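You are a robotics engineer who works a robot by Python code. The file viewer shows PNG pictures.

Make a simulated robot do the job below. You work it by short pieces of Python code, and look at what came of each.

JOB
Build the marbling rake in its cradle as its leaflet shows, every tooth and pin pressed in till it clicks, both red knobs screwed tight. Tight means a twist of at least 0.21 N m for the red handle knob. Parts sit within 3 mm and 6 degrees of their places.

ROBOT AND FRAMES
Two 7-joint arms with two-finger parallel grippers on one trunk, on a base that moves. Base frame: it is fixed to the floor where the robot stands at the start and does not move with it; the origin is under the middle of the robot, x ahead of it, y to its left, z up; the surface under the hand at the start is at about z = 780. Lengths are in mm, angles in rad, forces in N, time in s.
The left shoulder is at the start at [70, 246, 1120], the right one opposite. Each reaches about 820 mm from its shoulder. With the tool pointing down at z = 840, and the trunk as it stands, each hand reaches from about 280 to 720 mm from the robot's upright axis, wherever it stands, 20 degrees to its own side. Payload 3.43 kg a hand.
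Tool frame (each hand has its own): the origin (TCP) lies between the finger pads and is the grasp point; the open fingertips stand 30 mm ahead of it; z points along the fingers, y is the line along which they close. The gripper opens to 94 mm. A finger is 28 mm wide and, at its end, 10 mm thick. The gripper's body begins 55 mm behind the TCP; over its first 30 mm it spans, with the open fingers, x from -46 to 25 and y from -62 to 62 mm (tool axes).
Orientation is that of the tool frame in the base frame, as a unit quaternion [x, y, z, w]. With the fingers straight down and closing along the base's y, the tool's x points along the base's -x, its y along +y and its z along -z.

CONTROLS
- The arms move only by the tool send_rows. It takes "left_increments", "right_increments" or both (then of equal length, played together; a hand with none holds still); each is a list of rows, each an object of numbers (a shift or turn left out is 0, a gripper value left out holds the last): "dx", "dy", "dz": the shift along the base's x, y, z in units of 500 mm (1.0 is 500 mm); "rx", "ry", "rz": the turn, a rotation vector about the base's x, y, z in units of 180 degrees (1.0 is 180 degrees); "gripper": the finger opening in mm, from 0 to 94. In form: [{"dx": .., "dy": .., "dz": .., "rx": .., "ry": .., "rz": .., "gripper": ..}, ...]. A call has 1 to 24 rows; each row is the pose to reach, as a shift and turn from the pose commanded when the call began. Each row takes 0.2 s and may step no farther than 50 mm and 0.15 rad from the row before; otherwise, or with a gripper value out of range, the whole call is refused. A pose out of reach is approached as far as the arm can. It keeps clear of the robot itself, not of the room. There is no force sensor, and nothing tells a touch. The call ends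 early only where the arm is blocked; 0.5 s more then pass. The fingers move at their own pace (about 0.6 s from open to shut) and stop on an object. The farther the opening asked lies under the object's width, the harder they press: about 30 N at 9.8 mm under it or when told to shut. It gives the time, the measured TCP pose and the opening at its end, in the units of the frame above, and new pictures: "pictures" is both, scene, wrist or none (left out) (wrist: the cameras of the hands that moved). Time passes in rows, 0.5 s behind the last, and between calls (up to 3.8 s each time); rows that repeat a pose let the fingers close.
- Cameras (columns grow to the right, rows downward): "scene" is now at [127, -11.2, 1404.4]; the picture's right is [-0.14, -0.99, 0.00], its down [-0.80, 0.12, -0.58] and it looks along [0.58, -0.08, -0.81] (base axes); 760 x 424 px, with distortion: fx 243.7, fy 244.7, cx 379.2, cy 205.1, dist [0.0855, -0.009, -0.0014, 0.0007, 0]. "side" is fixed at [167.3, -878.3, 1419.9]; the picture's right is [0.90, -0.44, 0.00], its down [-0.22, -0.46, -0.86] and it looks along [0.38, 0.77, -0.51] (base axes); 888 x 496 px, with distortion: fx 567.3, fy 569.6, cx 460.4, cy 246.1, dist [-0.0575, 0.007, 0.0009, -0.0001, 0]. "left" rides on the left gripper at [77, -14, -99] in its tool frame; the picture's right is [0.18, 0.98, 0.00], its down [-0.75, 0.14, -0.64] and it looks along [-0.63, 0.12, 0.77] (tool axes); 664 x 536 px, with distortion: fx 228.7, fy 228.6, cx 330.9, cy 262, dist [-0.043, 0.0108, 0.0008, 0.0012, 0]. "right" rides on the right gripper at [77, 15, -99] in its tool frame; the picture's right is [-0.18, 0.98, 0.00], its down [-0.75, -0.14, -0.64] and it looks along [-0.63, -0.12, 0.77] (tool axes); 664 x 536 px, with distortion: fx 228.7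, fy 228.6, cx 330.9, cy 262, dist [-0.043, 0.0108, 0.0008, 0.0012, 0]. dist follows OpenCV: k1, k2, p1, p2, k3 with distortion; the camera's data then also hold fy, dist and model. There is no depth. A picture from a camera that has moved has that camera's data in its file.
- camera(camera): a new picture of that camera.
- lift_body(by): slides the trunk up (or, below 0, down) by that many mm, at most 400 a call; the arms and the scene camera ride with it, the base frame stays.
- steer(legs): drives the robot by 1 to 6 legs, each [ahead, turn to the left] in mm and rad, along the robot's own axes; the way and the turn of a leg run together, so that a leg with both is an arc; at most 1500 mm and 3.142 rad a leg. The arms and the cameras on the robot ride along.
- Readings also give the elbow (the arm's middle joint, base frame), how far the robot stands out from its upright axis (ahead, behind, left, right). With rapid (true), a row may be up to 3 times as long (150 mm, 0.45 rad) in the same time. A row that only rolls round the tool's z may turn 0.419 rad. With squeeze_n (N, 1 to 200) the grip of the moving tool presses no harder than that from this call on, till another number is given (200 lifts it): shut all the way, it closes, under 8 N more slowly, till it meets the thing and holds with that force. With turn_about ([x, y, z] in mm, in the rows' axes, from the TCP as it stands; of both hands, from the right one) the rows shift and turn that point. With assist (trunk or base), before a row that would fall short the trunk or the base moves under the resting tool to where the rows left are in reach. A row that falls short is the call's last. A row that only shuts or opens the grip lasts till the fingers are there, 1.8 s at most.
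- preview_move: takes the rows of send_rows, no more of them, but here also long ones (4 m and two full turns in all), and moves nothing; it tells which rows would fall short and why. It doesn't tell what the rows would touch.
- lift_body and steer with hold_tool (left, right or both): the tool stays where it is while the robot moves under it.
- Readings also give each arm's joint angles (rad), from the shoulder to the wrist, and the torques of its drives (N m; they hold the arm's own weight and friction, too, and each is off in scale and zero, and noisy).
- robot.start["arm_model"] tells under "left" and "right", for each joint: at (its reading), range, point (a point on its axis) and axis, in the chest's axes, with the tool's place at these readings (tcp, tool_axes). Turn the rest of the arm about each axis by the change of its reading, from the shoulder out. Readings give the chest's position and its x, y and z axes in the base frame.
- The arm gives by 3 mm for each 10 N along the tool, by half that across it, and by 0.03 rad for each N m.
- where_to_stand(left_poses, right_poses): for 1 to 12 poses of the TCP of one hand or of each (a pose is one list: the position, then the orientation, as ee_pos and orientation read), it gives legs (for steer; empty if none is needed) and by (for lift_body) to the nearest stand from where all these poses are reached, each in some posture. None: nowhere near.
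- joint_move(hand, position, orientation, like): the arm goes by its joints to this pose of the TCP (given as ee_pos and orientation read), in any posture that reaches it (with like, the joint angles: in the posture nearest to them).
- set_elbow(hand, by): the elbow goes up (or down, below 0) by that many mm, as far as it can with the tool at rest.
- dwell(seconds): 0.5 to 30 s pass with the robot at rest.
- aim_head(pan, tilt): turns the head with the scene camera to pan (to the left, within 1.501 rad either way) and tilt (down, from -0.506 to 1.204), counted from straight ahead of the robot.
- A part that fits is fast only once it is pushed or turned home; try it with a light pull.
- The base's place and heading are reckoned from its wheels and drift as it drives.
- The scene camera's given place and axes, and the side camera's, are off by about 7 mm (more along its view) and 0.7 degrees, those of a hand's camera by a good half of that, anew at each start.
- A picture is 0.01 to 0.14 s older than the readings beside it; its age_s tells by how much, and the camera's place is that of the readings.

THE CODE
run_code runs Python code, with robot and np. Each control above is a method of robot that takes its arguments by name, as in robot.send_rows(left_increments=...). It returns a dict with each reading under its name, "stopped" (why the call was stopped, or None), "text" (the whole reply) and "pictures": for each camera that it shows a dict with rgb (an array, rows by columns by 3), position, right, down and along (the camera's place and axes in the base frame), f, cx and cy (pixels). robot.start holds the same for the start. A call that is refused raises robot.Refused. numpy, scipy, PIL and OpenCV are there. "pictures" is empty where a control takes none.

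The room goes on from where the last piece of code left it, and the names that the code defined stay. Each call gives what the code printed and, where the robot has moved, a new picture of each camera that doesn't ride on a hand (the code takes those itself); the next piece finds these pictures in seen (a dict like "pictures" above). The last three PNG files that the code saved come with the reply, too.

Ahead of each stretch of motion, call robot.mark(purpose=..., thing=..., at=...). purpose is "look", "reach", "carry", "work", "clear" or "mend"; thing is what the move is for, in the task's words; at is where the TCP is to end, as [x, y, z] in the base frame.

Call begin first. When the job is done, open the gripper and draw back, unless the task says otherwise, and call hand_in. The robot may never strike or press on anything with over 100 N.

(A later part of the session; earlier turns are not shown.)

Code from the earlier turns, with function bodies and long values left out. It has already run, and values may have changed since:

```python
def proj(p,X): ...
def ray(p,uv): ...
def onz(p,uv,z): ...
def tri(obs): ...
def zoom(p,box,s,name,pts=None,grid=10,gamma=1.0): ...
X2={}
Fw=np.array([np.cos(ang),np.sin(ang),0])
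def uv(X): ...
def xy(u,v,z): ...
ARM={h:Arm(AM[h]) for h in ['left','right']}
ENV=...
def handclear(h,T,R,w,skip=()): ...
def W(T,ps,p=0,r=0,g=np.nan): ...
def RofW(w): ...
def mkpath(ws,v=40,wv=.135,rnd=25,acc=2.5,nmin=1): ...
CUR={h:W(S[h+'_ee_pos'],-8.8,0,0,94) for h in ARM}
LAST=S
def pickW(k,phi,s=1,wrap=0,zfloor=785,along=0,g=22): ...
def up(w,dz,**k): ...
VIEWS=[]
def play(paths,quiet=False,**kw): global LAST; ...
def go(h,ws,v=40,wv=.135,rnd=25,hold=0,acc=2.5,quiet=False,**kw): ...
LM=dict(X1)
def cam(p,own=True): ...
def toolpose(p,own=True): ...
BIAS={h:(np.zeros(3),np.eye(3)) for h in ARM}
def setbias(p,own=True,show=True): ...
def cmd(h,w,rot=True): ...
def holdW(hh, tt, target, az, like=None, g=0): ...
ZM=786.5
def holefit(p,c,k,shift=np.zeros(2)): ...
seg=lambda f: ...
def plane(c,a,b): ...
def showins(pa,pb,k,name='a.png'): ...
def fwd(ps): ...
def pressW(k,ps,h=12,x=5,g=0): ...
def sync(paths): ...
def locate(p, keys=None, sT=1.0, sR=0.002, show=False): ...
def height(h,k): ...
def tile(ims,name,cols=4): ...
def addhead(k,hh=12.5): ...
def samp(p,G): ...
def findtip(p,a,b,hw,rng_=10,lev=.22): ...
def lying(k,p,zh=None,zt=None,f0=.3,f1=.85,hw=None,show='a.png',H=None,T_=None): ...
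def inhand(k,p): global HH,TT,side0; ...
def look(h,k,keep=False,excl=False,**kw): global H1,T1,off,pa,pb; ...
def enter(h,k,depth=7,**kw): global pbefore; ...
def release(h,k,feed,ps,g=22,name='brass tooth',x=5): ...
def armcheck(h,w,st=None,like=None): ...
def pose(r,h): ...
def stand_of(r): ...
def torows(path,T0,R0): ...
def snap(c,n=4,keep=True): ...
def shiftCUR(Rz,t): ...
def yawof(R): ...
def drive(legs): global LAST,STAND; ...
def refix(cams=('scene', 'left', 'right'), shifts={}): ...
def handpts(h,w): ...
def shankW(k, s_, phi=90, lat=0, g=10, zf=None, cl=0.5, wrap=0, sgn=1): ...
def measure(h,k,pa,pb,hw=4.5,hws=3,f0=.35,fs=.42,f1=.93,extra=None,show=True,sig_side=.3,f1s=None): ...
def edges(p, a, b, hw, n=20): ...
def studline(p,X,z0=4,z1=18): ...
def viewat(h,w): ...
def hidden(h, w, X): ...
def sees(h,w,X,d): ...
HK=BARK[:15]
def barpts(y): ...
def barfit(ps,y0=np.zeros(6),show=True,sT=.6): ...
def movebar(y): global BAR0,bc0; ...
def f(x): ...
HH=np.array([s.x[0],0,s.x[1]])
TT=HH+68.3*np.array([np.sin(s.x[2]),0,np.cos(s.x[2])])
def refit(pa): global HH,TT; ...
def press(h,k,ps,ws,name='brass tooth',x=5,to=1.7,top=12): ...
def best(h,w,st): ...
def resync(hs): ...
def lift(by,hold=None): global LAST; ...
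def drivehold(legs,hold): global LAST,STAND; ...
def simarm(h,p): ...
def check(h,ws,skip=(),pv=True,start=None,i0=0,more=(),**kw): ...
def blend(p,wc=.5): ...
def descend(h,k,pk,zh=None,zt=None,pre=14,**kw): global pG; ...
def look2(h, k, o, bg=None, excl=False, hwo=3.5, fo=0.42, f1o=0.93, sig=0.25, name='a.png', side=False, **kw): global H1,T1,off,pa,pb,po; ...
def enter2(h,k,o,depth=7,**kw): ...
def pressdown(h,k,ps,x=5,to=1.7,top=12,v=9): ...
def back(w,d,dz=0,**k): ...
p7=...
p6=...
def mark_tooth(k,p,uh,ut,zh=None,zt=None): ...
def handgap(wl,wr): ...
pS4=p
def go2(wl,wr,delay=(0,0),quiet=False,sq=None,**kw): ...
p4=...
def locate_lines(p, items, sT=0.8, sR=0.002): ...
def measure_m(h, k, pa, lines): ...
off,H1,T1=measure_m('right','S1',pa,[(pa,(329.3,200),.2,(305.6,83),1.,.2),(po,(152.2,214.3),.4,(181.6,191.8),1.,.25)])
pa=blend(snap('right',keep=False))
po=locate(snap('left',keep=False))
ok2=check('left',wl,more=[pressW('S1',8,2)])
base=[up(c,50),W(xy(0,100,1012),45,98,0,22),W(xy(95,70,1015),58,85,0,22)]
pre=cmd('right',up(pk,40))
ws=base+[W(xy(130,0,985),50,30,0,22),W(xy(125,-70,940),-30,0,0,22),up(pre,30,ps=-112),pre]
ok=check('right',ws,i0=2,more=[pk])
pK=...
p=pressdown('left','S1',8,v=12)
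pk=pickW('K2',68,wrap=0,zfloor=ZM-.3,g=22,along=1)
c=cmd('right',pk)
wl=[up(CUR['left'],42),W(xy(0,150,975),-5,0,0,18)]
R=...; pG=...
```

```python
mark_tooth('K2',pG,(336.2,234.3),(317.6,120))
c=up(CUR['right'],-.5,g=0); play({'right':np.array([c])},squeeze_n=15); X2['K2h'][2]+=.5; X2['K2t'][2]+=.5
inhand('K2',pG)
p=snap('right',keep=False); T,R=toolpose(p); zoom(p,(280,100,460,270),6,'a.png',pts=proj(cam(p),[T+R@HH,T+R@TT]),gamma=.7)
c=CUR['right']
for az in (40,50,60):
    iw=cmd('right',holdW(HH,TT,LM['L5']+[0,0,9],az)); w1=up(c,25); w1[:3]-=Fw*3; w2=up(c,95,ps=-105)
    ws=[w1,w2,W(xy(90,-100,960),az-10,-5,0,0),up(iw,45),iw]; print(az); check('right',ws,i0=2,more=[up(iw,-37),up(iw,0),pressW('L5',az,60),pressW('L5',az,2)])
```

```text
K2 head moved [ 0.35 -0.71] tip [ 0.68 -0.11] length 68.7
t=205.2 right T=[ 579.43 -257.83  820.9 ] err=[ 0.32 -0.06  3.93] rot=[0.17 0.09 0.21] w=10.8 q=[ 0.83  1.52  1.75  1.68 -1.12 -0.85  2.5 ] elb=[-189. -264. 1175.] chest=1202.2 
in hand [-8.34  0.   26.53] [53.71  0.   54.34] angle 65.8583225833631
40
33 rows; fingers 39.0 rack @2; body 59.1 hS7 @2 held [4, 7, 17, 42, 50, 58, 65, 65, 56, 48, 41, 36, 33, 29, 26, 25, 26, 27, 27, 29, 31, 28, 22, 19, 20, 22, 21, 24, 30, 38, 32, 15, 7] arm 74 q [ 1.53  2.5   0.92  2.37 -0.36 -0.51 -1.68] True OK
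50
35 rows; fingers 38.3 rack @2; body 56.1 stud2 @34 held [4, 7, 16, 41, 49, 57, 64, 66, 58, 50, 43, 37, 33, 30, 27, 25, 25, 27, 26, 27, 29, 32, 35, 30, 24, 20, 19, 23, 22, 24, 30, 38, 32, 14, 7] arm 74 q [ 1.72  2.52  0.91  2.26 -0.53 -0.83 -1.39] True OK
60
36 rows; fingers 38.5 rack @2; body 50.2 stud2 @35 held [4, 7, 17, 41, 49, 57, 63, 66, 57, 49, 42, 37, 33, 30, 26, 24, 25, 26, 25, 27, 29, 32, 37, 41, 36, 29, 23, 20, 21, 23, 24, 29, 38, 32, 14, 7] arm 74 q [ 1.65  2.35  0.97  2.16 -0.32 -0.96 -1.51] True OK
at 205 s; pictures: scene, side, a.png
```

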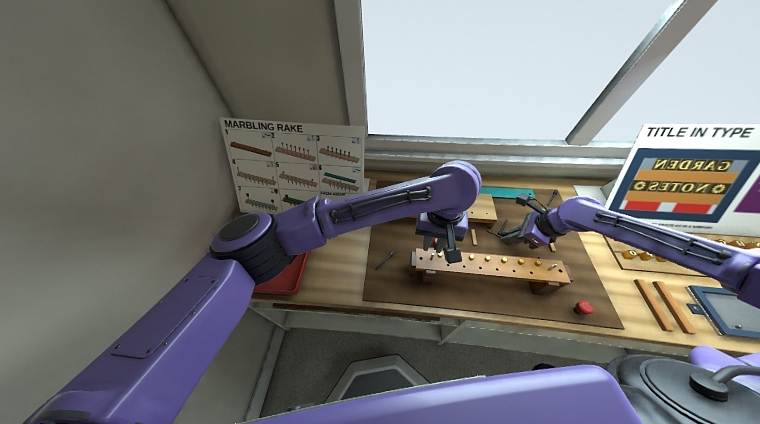

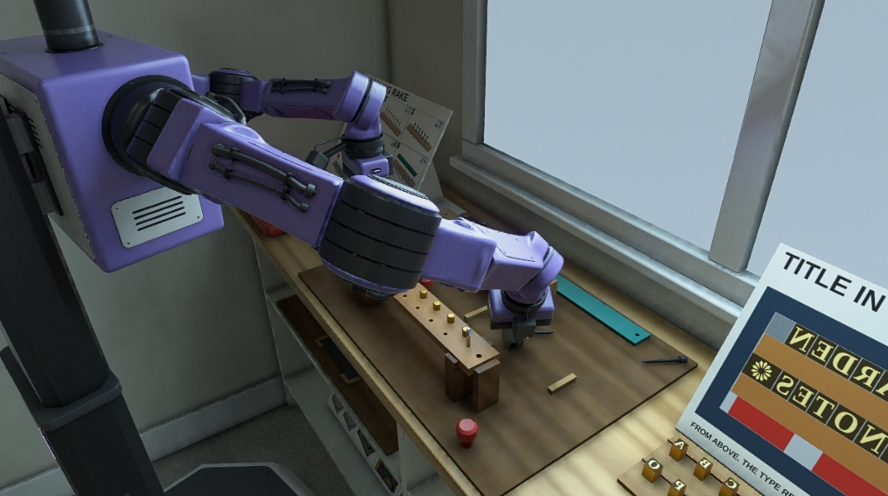

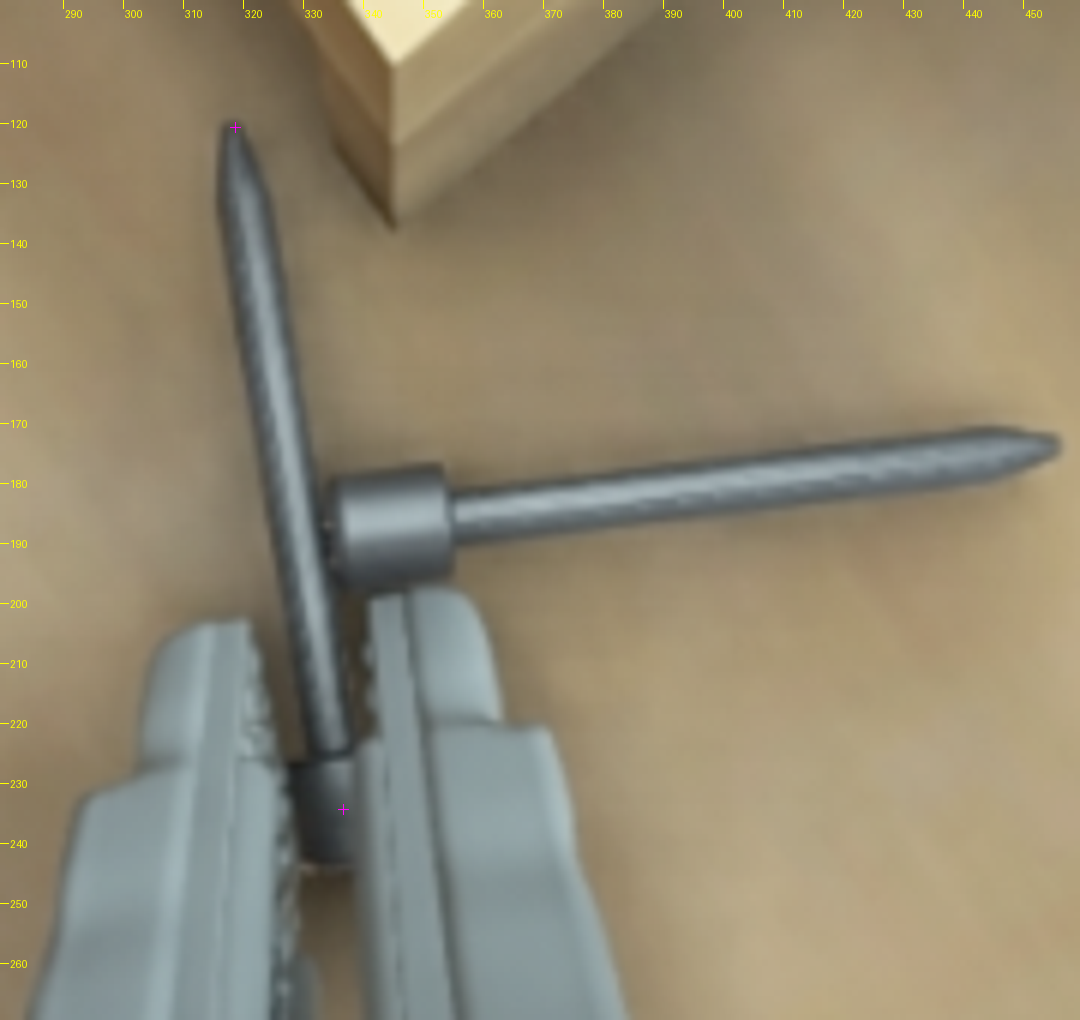

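```python
az=45; iw=cmd('right',holdW(HH,TT,LM['L5']+[0,0,9],az)); w1=up(c,25); w1[:3]-=Fw*7; w2=up(c,100,ps=-105); w2[:3]-=Fw*7
ws=[w1,w2,W(xy(90,-100,970),az-10,-5,0,0),up(iw,50),iw]
if check('right',ws,i0=2):
    robot.mark(purpose='carry',thing='black tooth to its hole in the bar',at=iw[:3].tolist())
    go('right',ws)
    look2('right','L5','left',hw=8,hwo=5.5,f1=.88,f1o=.88)
    pL5=pa; zoom(pa,(200,60,460,200),6,'b.png',pts=proj(cam(pa),[xy(232,-11,799),xy(170,79,799)]),gamma=.5)
```

```text
34 rows; fingers 41.1 rack @2; body 53.4 stud2 @2 held [4, 10, 21, 47, 57, 65, 71, 63, 55, 48, 43, 39, 36, 31, 30, 29, 31, 33, 33, 35, 38, 40, 36, 31, 28, 27, 30, 28, 31, 36, 44, 33, 15, 7] arm 73 q [ 1.61  2.5   0.92  2.32 -0.45 -0.65 -1.53] True OK
t=213.2 right T=[ 426.56 -251.88  951.2 ] err=[1.46 1.26 1.85] rot=[-0.06  0.23 -0.16] w=10.8 q=[ 1.59  2.5   0.95  2.33 -0.44 -0.64 -1.53] elb=[-455. -230. 1179.] chest=1199.6 
bias [1.12 0.04 1.72] [ 0.08  0.07 -0.  ] true-reading [-0.34 -1.22 -0.13]
holes 10 10
right shift px [ 0.08 -0.01] [ 0.39 -0.06] fit 0.26 width 8.6 hole res [-0.24  0.08]
left shift px [-0.4  -1.34] [0.01 0.03] fit 0.18 width 8.7 hole res [0.05 0.21]
tip shift [-0.32  0.18] head shift [-0.6  -0.37] sd [0.25 0.38] tip-hole [ 1.2  -0.67  8.38] lean deg [0.46 0.18]
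at 213 s; pictures: scene, side, a.png, b.png
```

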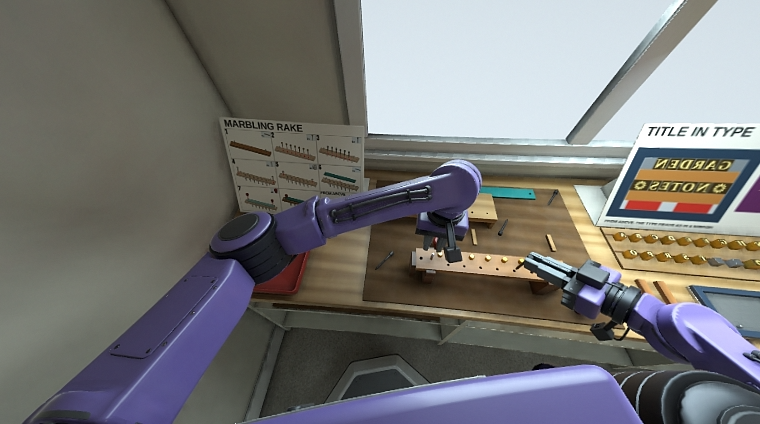

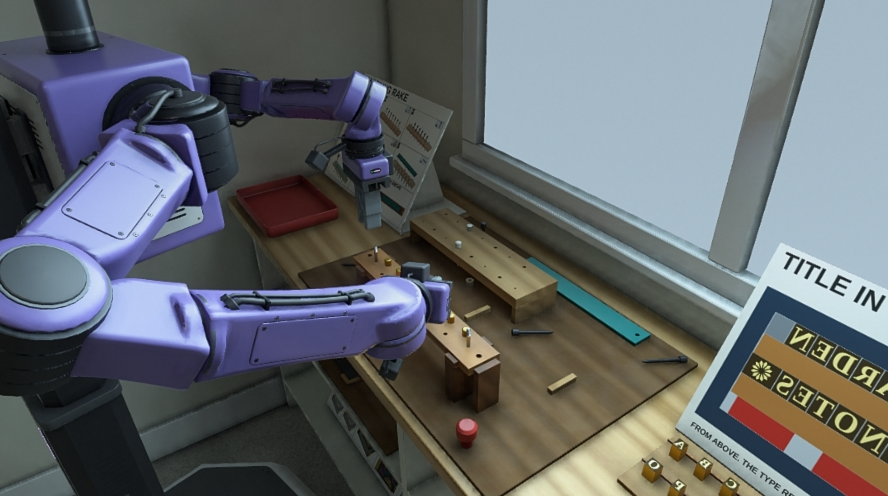

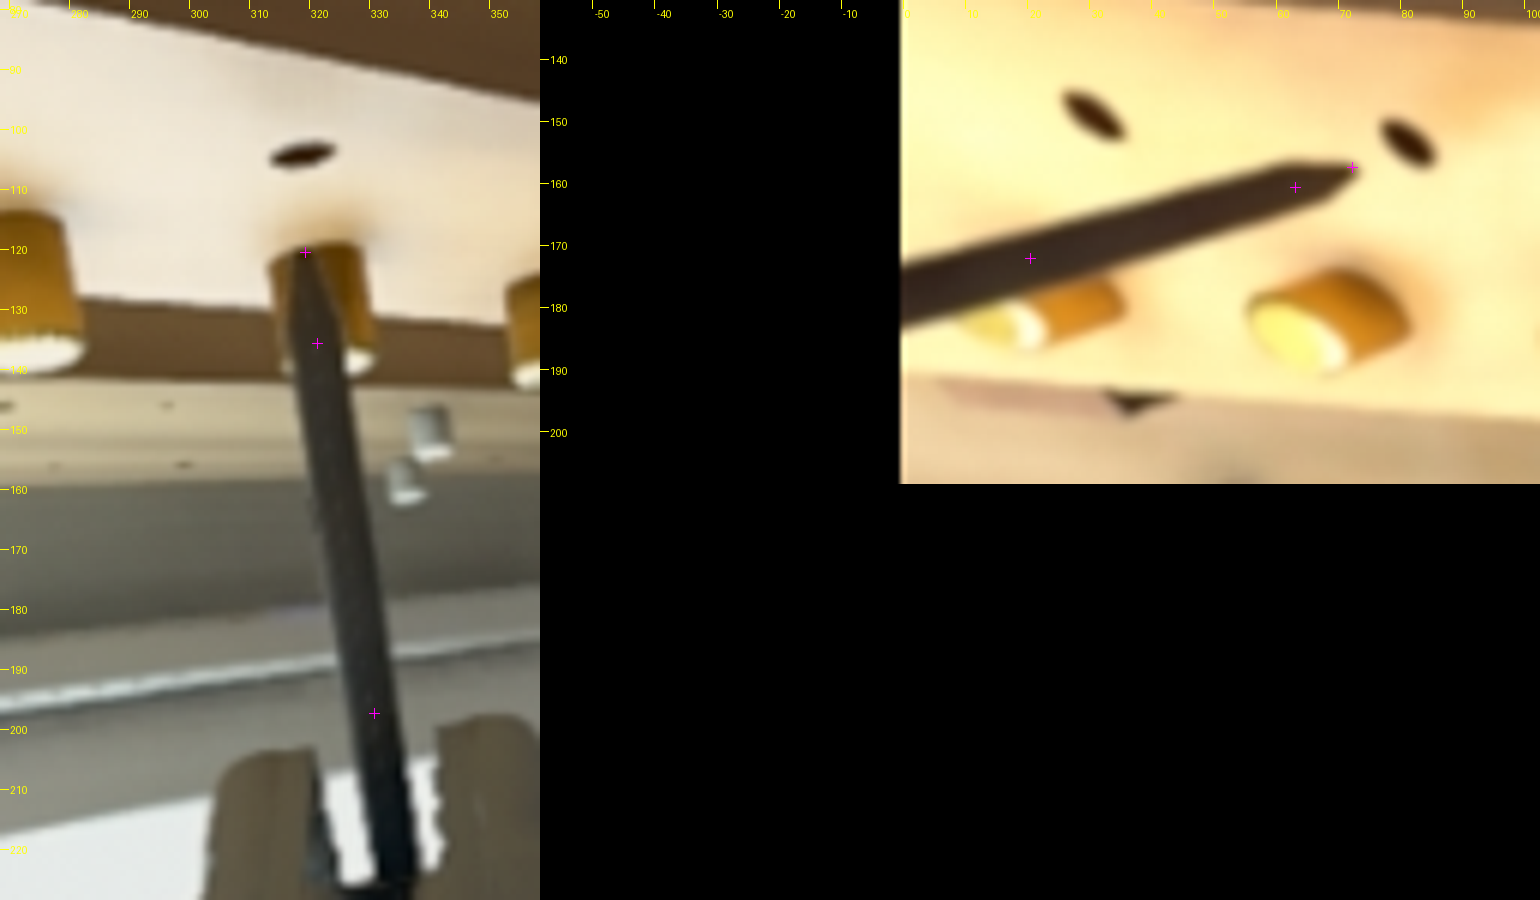

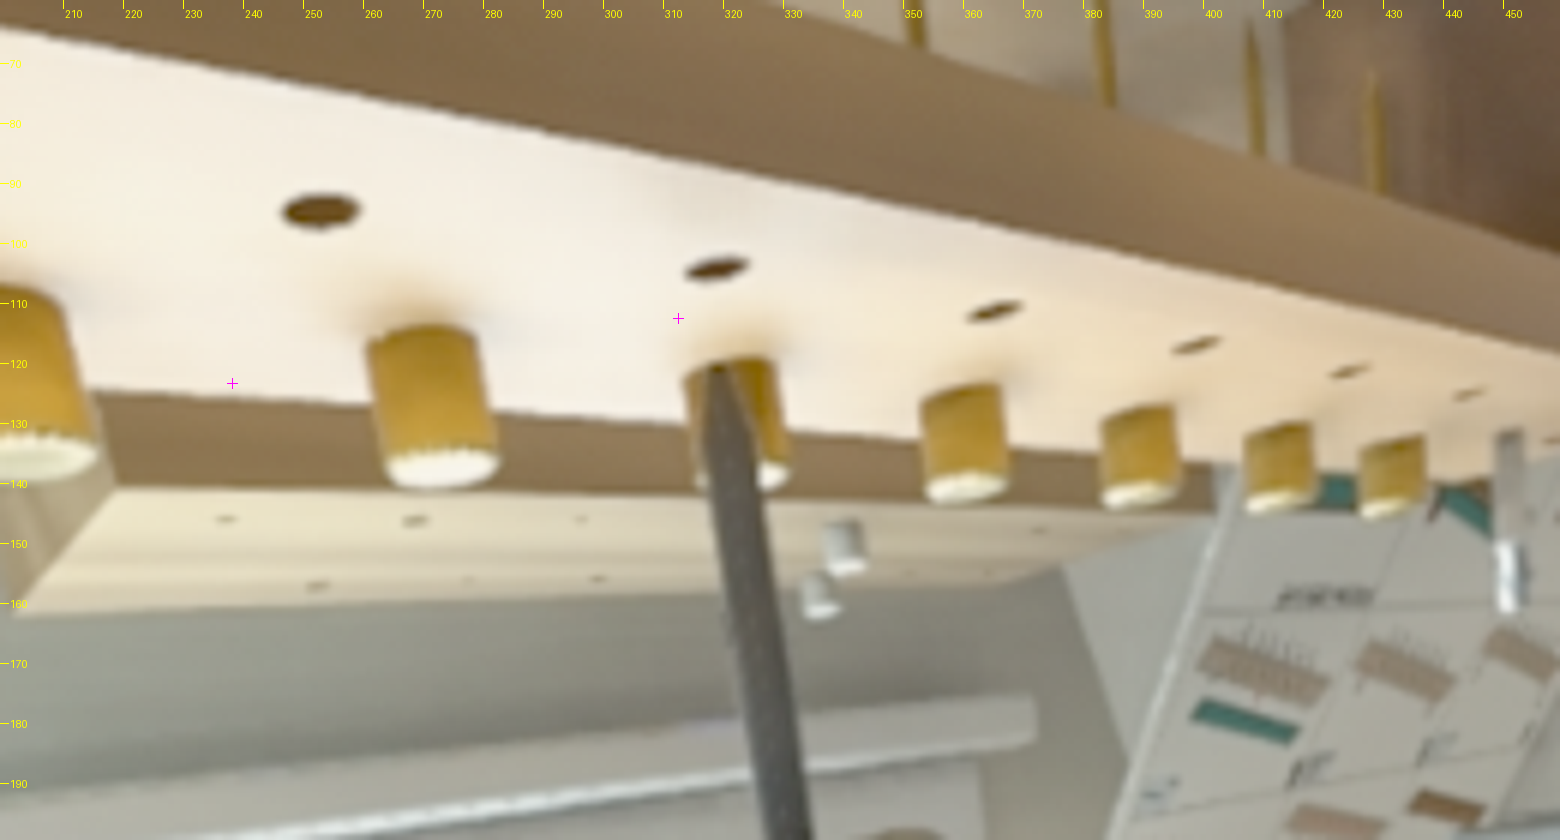

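```python
ok=enter2('right','L5','left',depth=8,hw=8,hwo=6,name='b.png')
if ok:
    ws,top=release('right','L5',28+off[2],45,g=24); print(top)
    p1=snap('right',keep=False); p2=snap('left',keep=False); pL5b=blend(p1)
    tile([zoom(p1,(200,60,420,280),4,None,gamma=.6,pts=proj(cam(p1),[xy(232,-11,793),xy(170,79,793)])),zoom(p2,(0,120,120,230),6.5,None)],'a.png')
```

```text
t=215.0 right T=[ 424.16 -251.1   935.2 ] err=[0.25 1.36 2.23] rot=[ 0.03  0.27 -0.11] w=10.8 q=[ 1.57  2.44  0.89  2.29 -0.34 -0.59 -1.69] elb=[-442. -238. 1186.] chest=1203.6 
bias [0.93 0.09 2.01] [ 0.06  0.16 -0.14] true-reading [ 0.67 -1.27 -0.22]
holes 7 8
right shift px [-0.39  0.06] [-0.31  0.05] fit 0.15 width 8.7 hole res [0. 0.]
left shift px [0.18 0.61] [0.24 0.81] fit 0.05 width 8.5 hole res [0. 0.]
tip shift [0.51 0.28] head shift [0.29 0.02] sd [0.3  0.42] tip-hole [ 0.25  0.27 -7.74] lean deg [0.56 0.38]
entered
clear ((np.float64(8.1), 'hS6'), (np.float64(40.6), 'stud2'))
t=216.8 right T=[ 424.56 -251.2   915.7 ] err=[0.65 1.27 3.  ] rot=[ 0.19 -0.04 -0.15] w=23.8 q=[ 1.63  2.43  0.81  2.25 -0.34 -0.59 -1.74] elb=[-440. -242. 1168.] chest=1203.6 
13 rows; fingers 6.0 tmp @12; body 67.7 stud2 @2 arm 126 q [ 0.24  1.99  2.54  2.37 -1.17 -1.24  0.4 ] True OK
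47.0
at 217 s; pictures: scene, side, b.png, a.png
```

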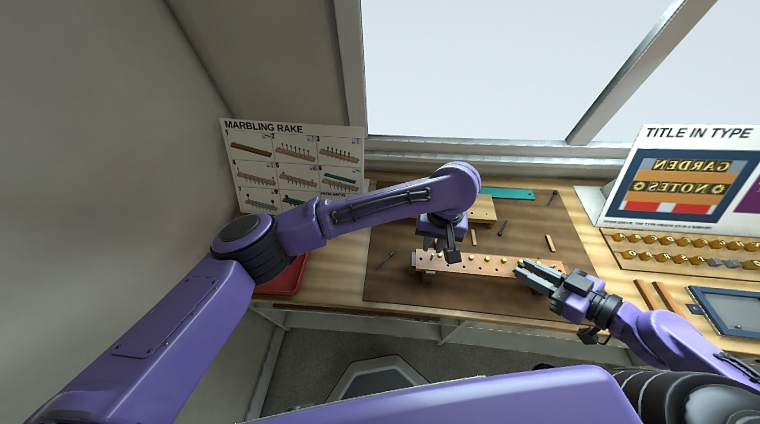

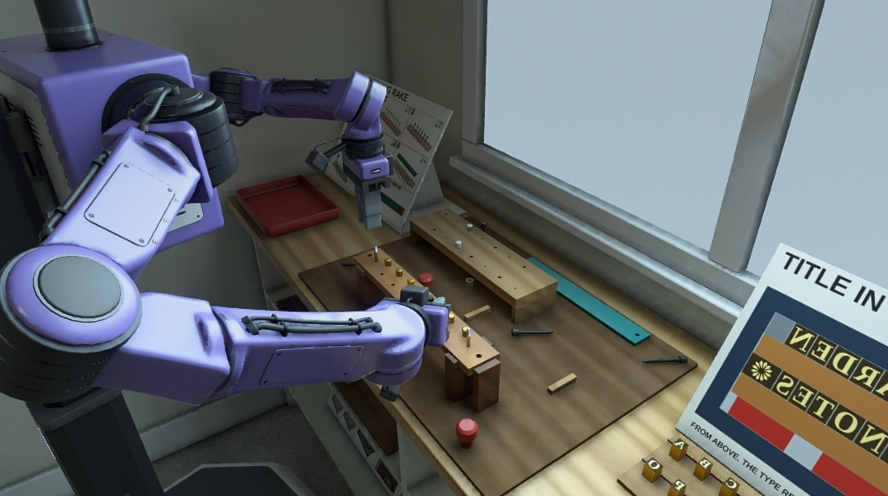

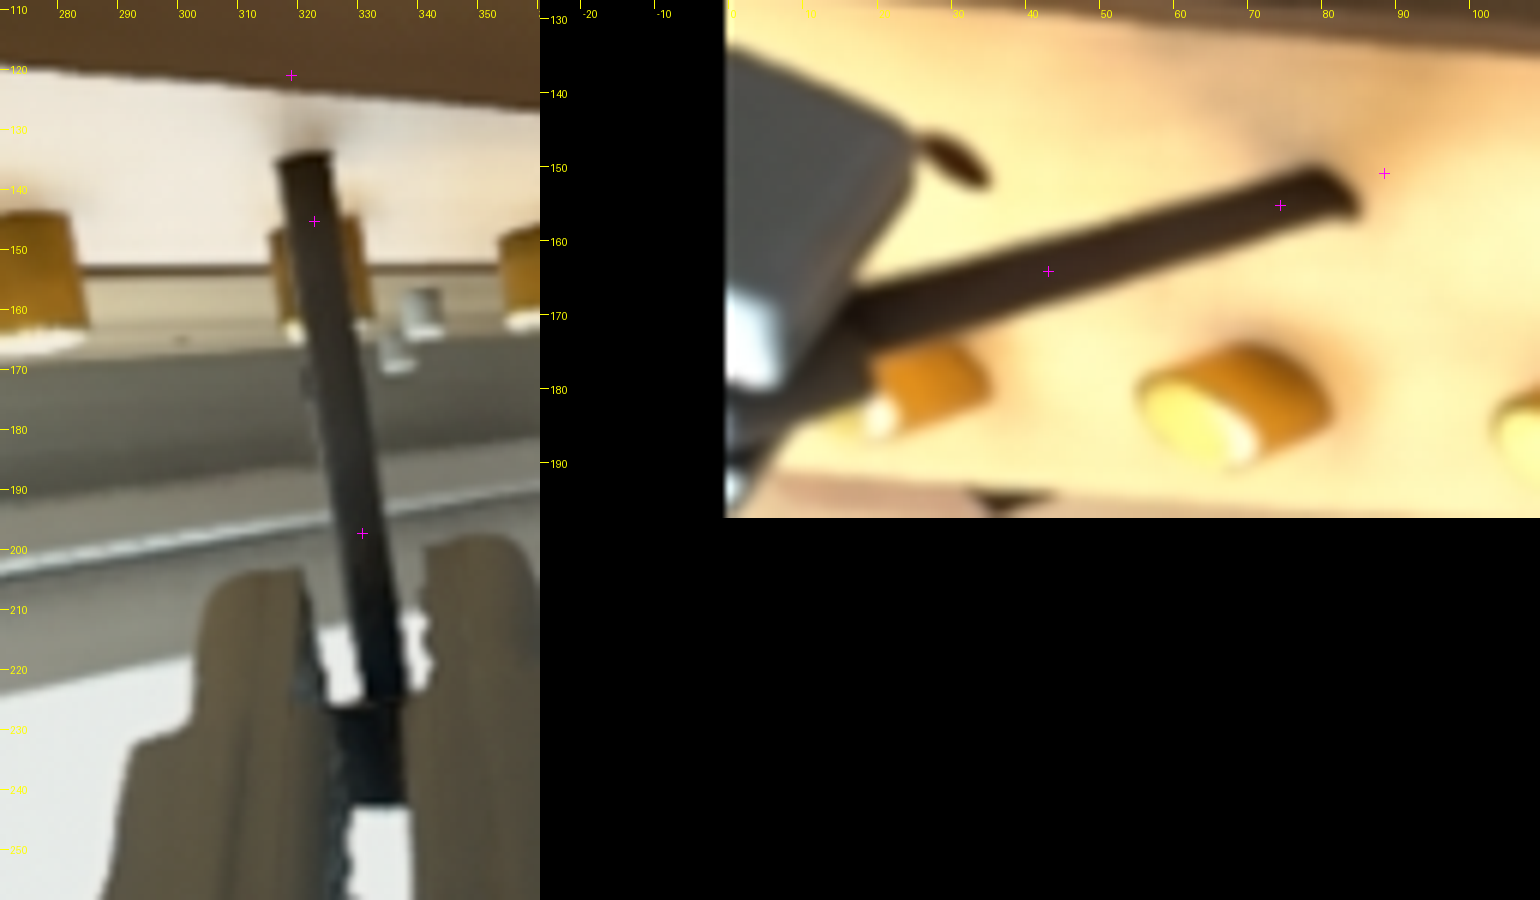

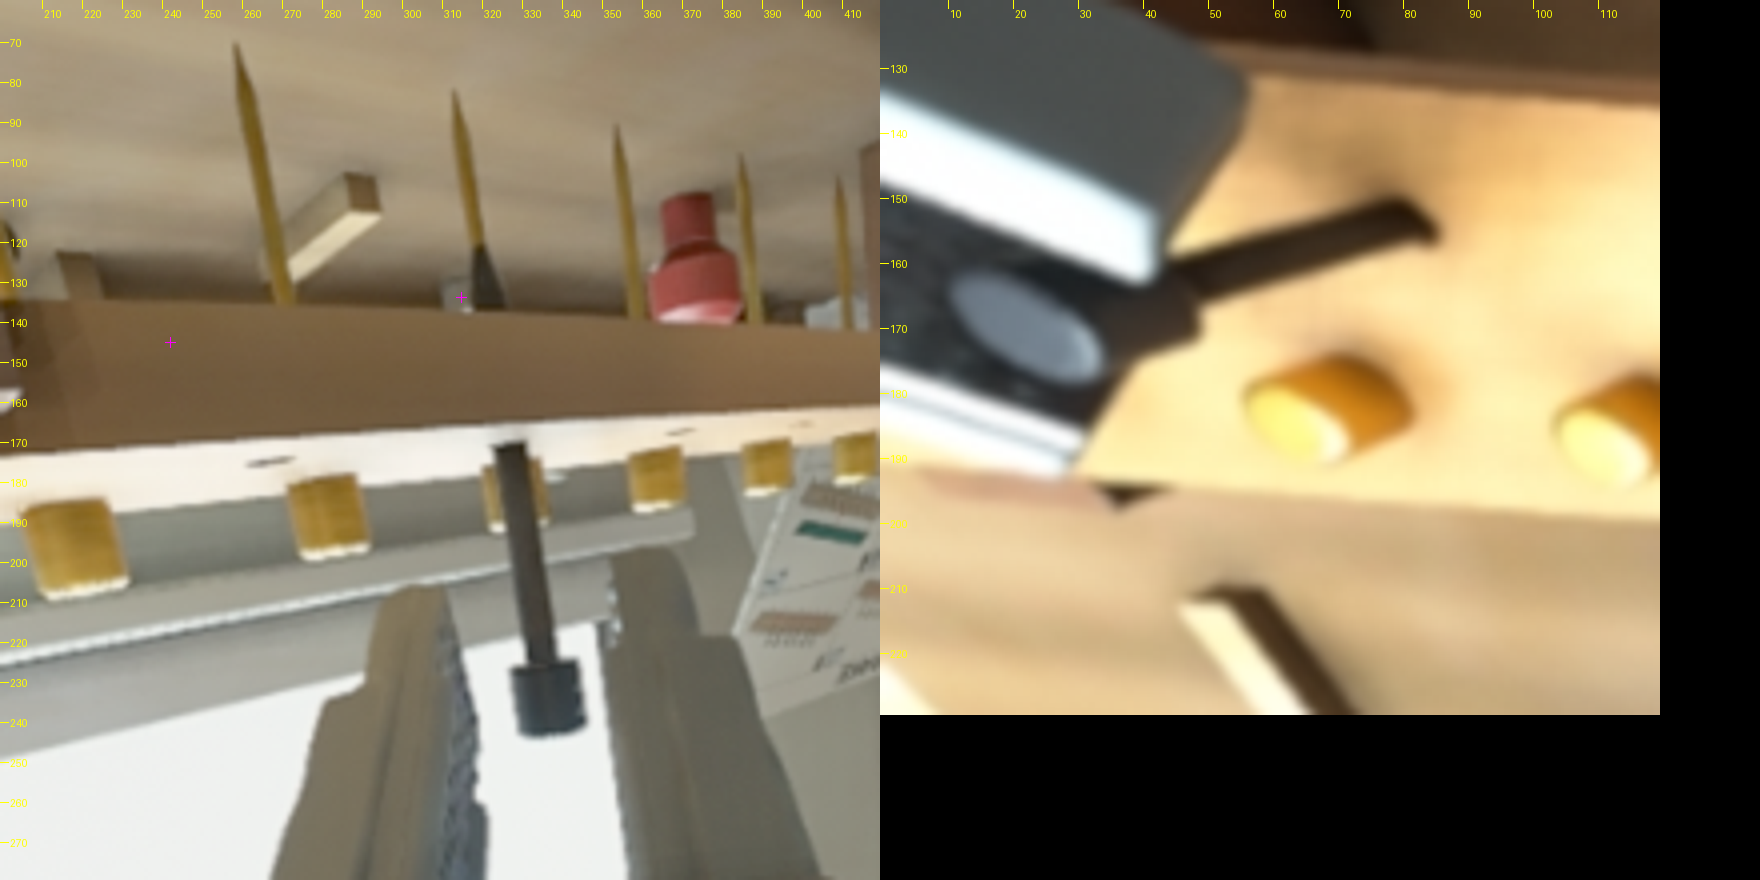

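```python
def press2(h,k,ps,ws,name='black tooth',x=5,top=12):
    robot.mark(purpose='work',thing=name+': press in till it clicks',at=pressW(k,ps,top,x)[:3].tolist())
    global pP
    if ws: go(h,ws,rnd=15,quiet=True)
    pP=locate(snap(h,keep=False)); 
    if pP.get('n',0)<4: pP=blend(pP)
    setbias(pP); return pressdown(h,k,ps,x=x,top=top,v=13)
def height(h,k):
    p=locate(snap(h,keep=False)); T,R=toolpose(p)
    print(f"cmd tip {CUR[h][2]-30-LM[k][2]:.2f}  seen tip {(T+R@[5,0,30])[2]-LM[k][2]:.2f}  reading {p['T'][2]-30-LM[k][2]:.1f} n={list(p['obs'])} tq",LAST[h+'_joint torques']); return p
p=press2('right','L5',45,ws)
p2=snap('left',keep=False)
tile([zoom(p,(260,130,420,280),5,None),zoom(p2,(0,120,120,230),6.5,None)],'a.png')
zoom(pP,(180,180,420,330),7,'b.png',pts=proj(cam(pP),[xy(232,-11,799)]),gamma=.5)
```

```text
bias [ 1.23 -0.36  2.32] [0.07 0.1  0.09] true-reading [ 0.26 -0.62 -0.19]
cmd tip -0.62  seen tip 11.87  reading 12.1 n=['L2', 'L3', 'L4', 'L6', 'E2', 'T2'] tq [-1.24, 5.77, -1.01, 0.18, 0.66, 0.04, 0.06]
at 224 s; pictures: scene, side, a.png, b.png
```

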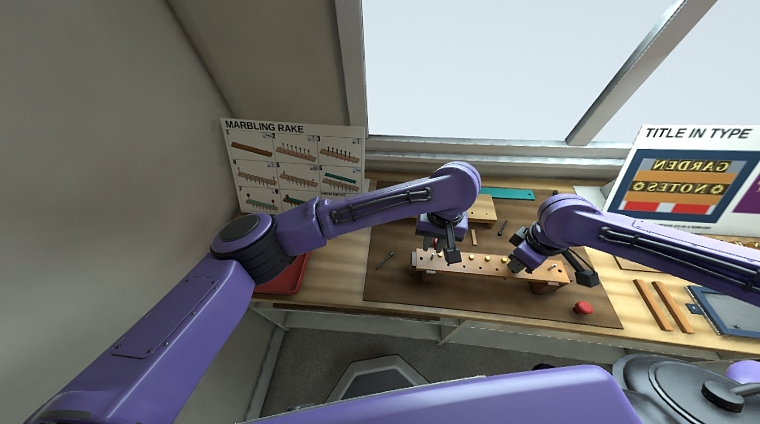

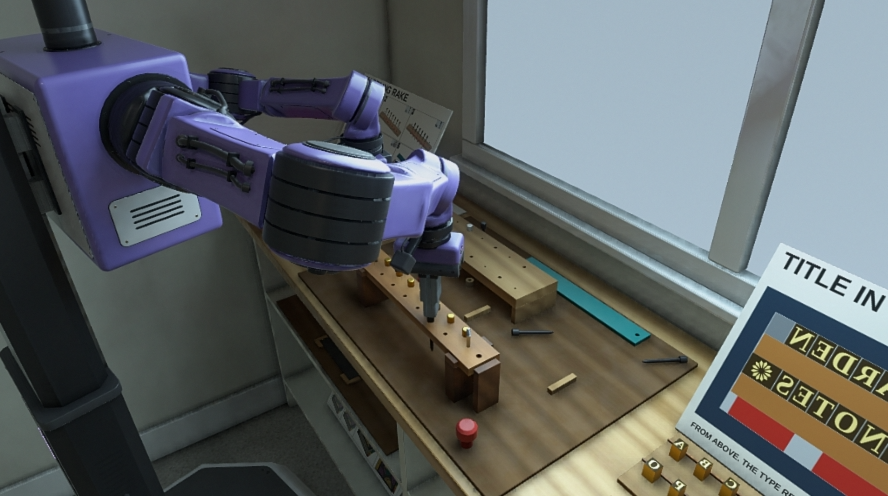

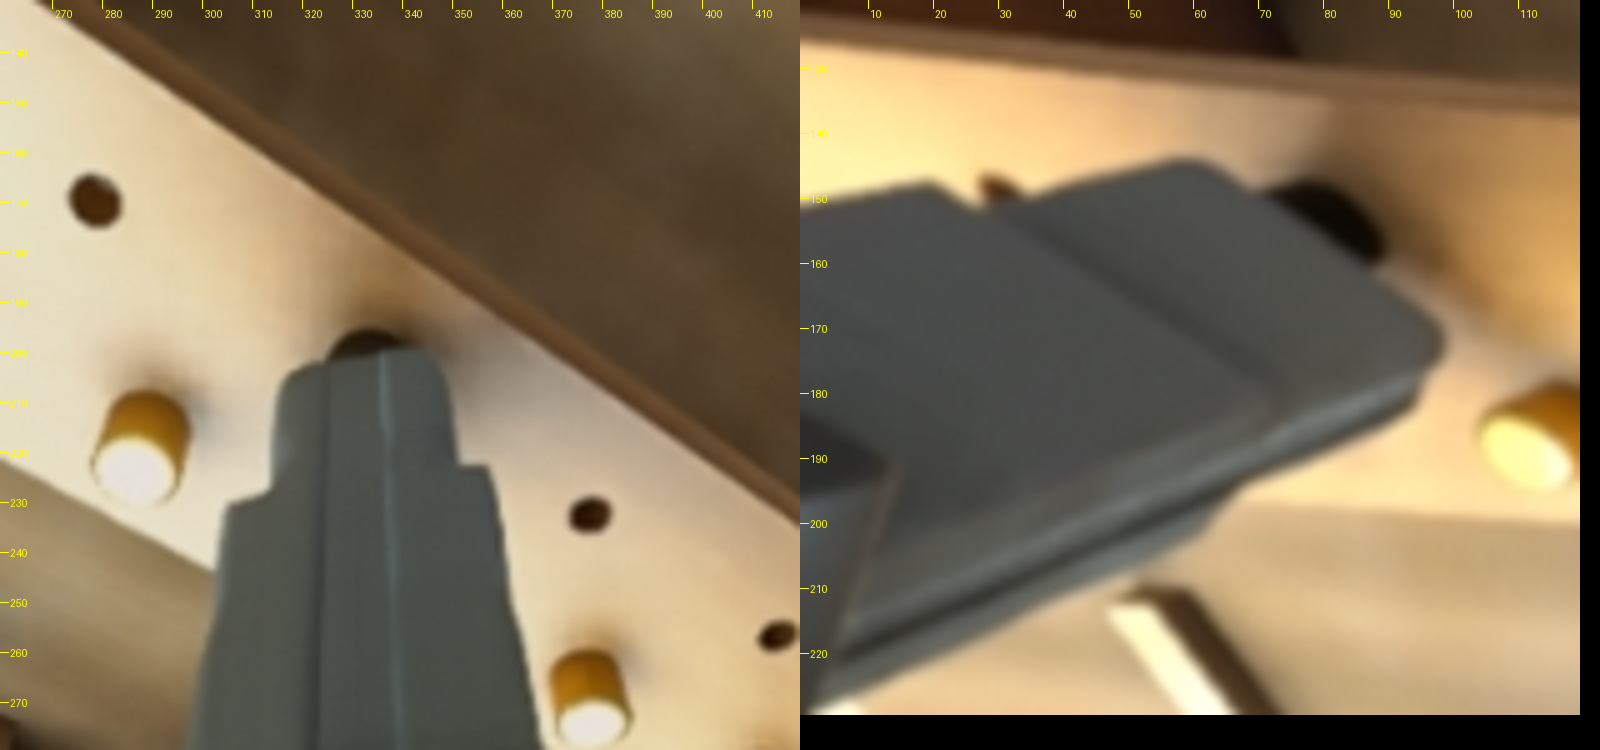

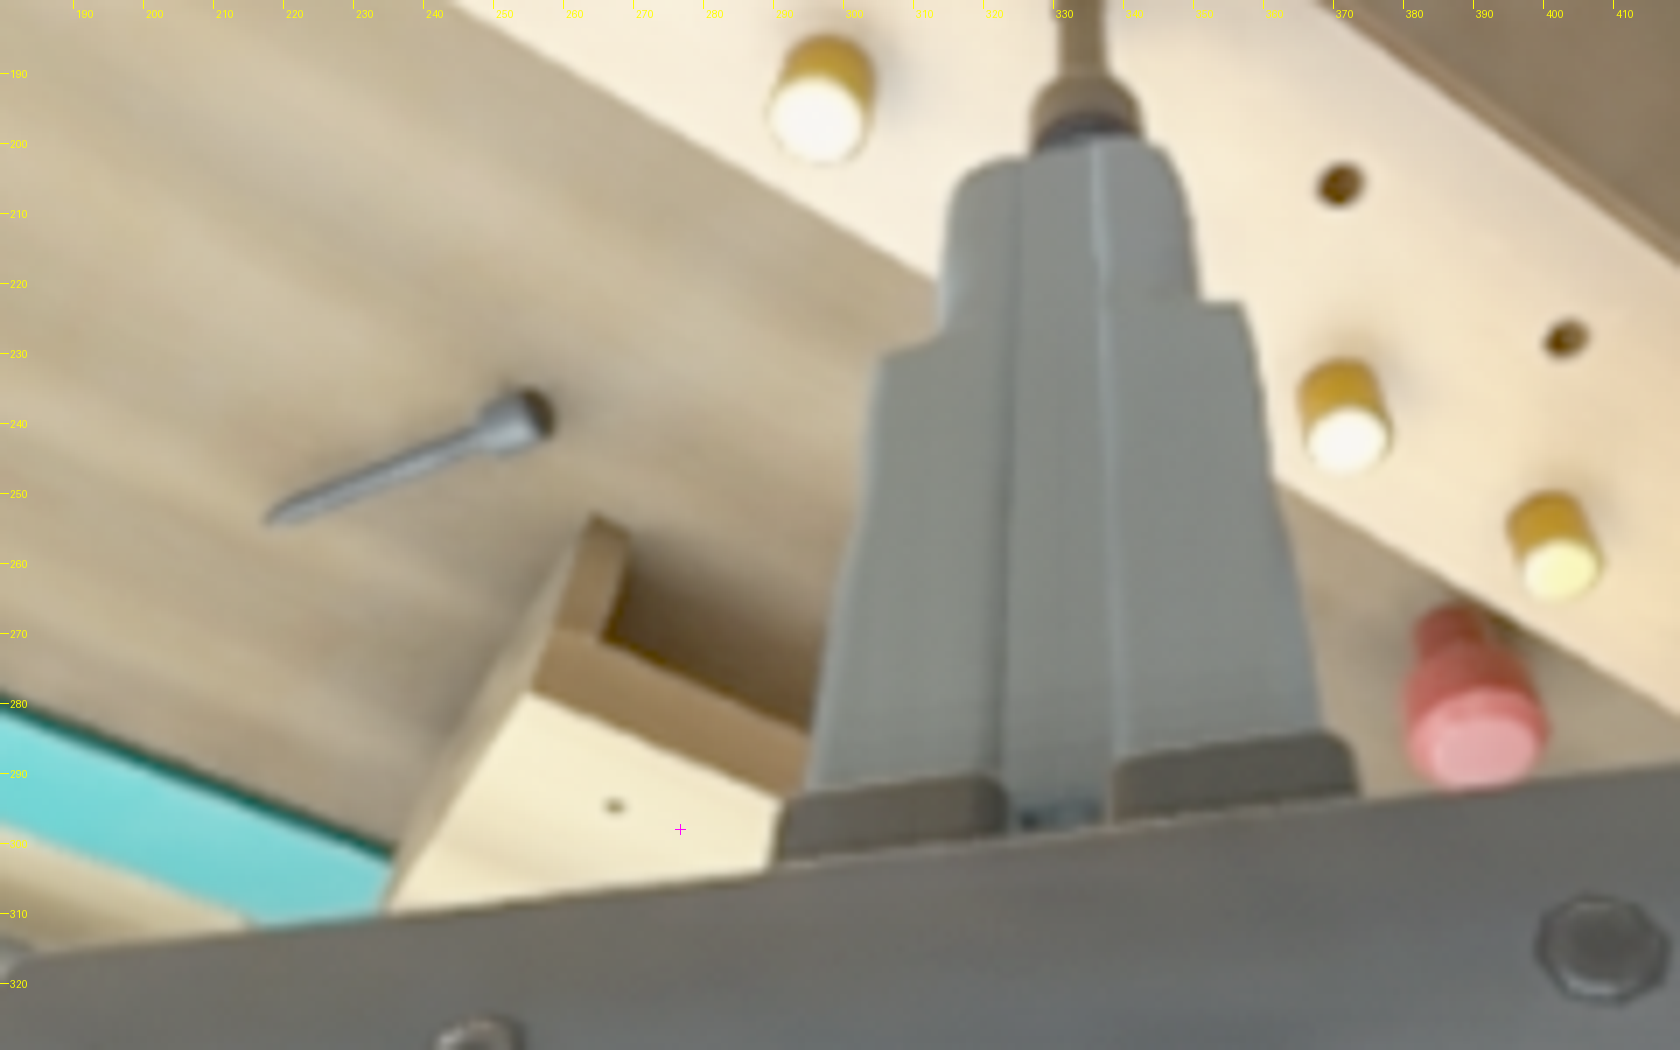

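```python
print([uv(onz(cam(pP),np.array(a,float),ZM)).round(1) for a in [(264,253),(269.3,255.5)]])
def onu(c,u,U):
    d=ray(c,np.array(u,float))[0]; t=(U-uv(c['position'])[0])/(d@Fw); return c['position']+t*d
print([uv(onu(cam(pP),a,162)).round(1) for a in [(264,253),(269.3,255.5),(265.5,271),(254.8,278.3),(290,282.3),(290,293.5)]])
X=xy(232,-11,794); ims=[]
cands=[v for v in VIEWS if v['cam'] in ARM]+[pL5,pL5b,p4,p6,p7,pK,pS4]+[v for k,v in globals().items() if isinstance(v,dict) and 'rgb' in v and v.get('cam') in ARM and 'stand' in v]
seenid=set()
for v in cands:
    if id(v) in seenid: continue
    seenid.add(id(v)); c=cam(v); o=uv(c['position']); u=proj(c,X)[0]
    if (X-c['position'])@c['along']<0 or not(0<u[0]<664 and 0<u[1]<536): continue
    f=(232-160)/(232-o[0]); z=794+(o[2]-794)*f
    if o[0]<160 and z<835: print(v.get('id'),v['cam'],v['t'],o.round(),u.round(),z.round()); ims.append(zoom(v,(int(u[0])-30,int(u[1])-22,int(u[0])+30,int(u[1])+22),7,None,pts=[u],gamma=.5))
tile(ims,'a.png')
```

```text
[array([164.6, -67.6, 786.5]), array([164.5, -59. , 786.5])]
[array([162. , -68.1, 789.6]), array([162. , -59.5, 789.4]), array([162. , -57.9, 822.8]), array([162. , -68.3, 843.3]), array([162. , -19.4, 823. ]), array([162. , -16.4, 843. ])]
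7 left 14.0 [-129.  124.  921.] [345. 112.] 819.0
10 left 14.8 [-128.  126.  915.] [343. 116.] 818.0
11 left 16.1 [-129.  125.  905.] [342. 123.] 816.0
16 left 42.3 [-100.  133.  919.] [431. 121.] 821.0
20 left 70.8 [-111.  -85.  894.] [578.  24.] 815.0
22 left 72.1 [-108.  -84.  853.] [546.  79.] 807.0
None right 213.2 [-121. -163.  924.] [237. 120.] 821.0
None right 216.8 [-123. -161.  888.] [242. 146.] 813.0
None right 215.0 [-123. -162.  908.] [240. 132.] 817.0
None left 17.8 [-129.  124.  878.] [340. 142.] 811.0
at 224 s; pictures: a.png
```

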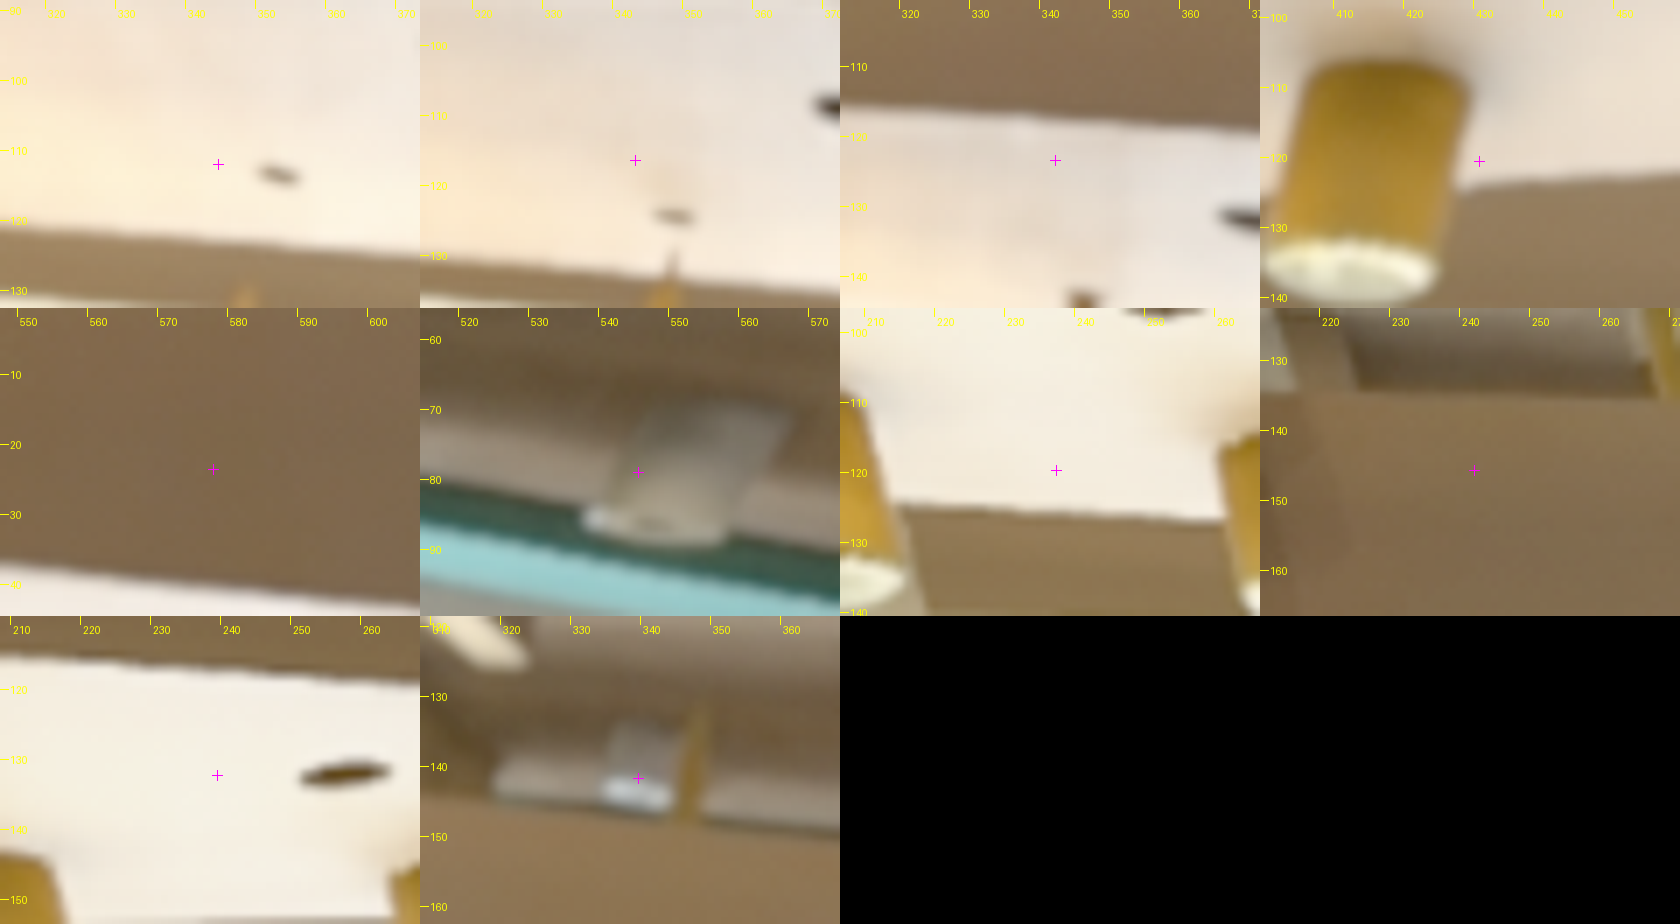

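```python
v17=[v for v in cands if v['t']==17.8 and v['cam']=='left'][0]; v22=VIEWS[22]
r=tri([(cam(v22),(548.3,86.3)),(cam(v17),(339.6,144.2))]); print(uv(r[0]),r[1]); SP2=r[0]
ring=lambda X,r_,z:[np.r_[X[:2]+r_*np.array([np.cos(a),np.sin(a)]),z] for a in np.linspace(0,2*np.pi,16,endpoint=False)]
ims=[]
pl=locate(snap('left',keep=False)); sd=snap('side',keep=False)
SP1=LM['SP1']
for v,X in [(v22,SP2),(v17,SP2),(pl,SP1),(po,SP1),(sd,SP1),(VIEWS[1],SP1)]:
    c=cam(v); u=proj(c,X)[0]; ims.append(zoom(v,(int(u[0])-25,int(u[1])-25,int(u[0])+25,int(u[1])+25),11,None,pts=proj(c,ring(X,7,X[2])+ring(X,7,ZM)),gamma=.6))
tile(ims,'a.png',3); print(uv(SP1))
```

```text
[223.65  -7.33 799.92] [[0.4, -0.5], [-0.1, 0.3]]
[169.66  79.38 799.52]
at 224 s; pictures: a.png
```

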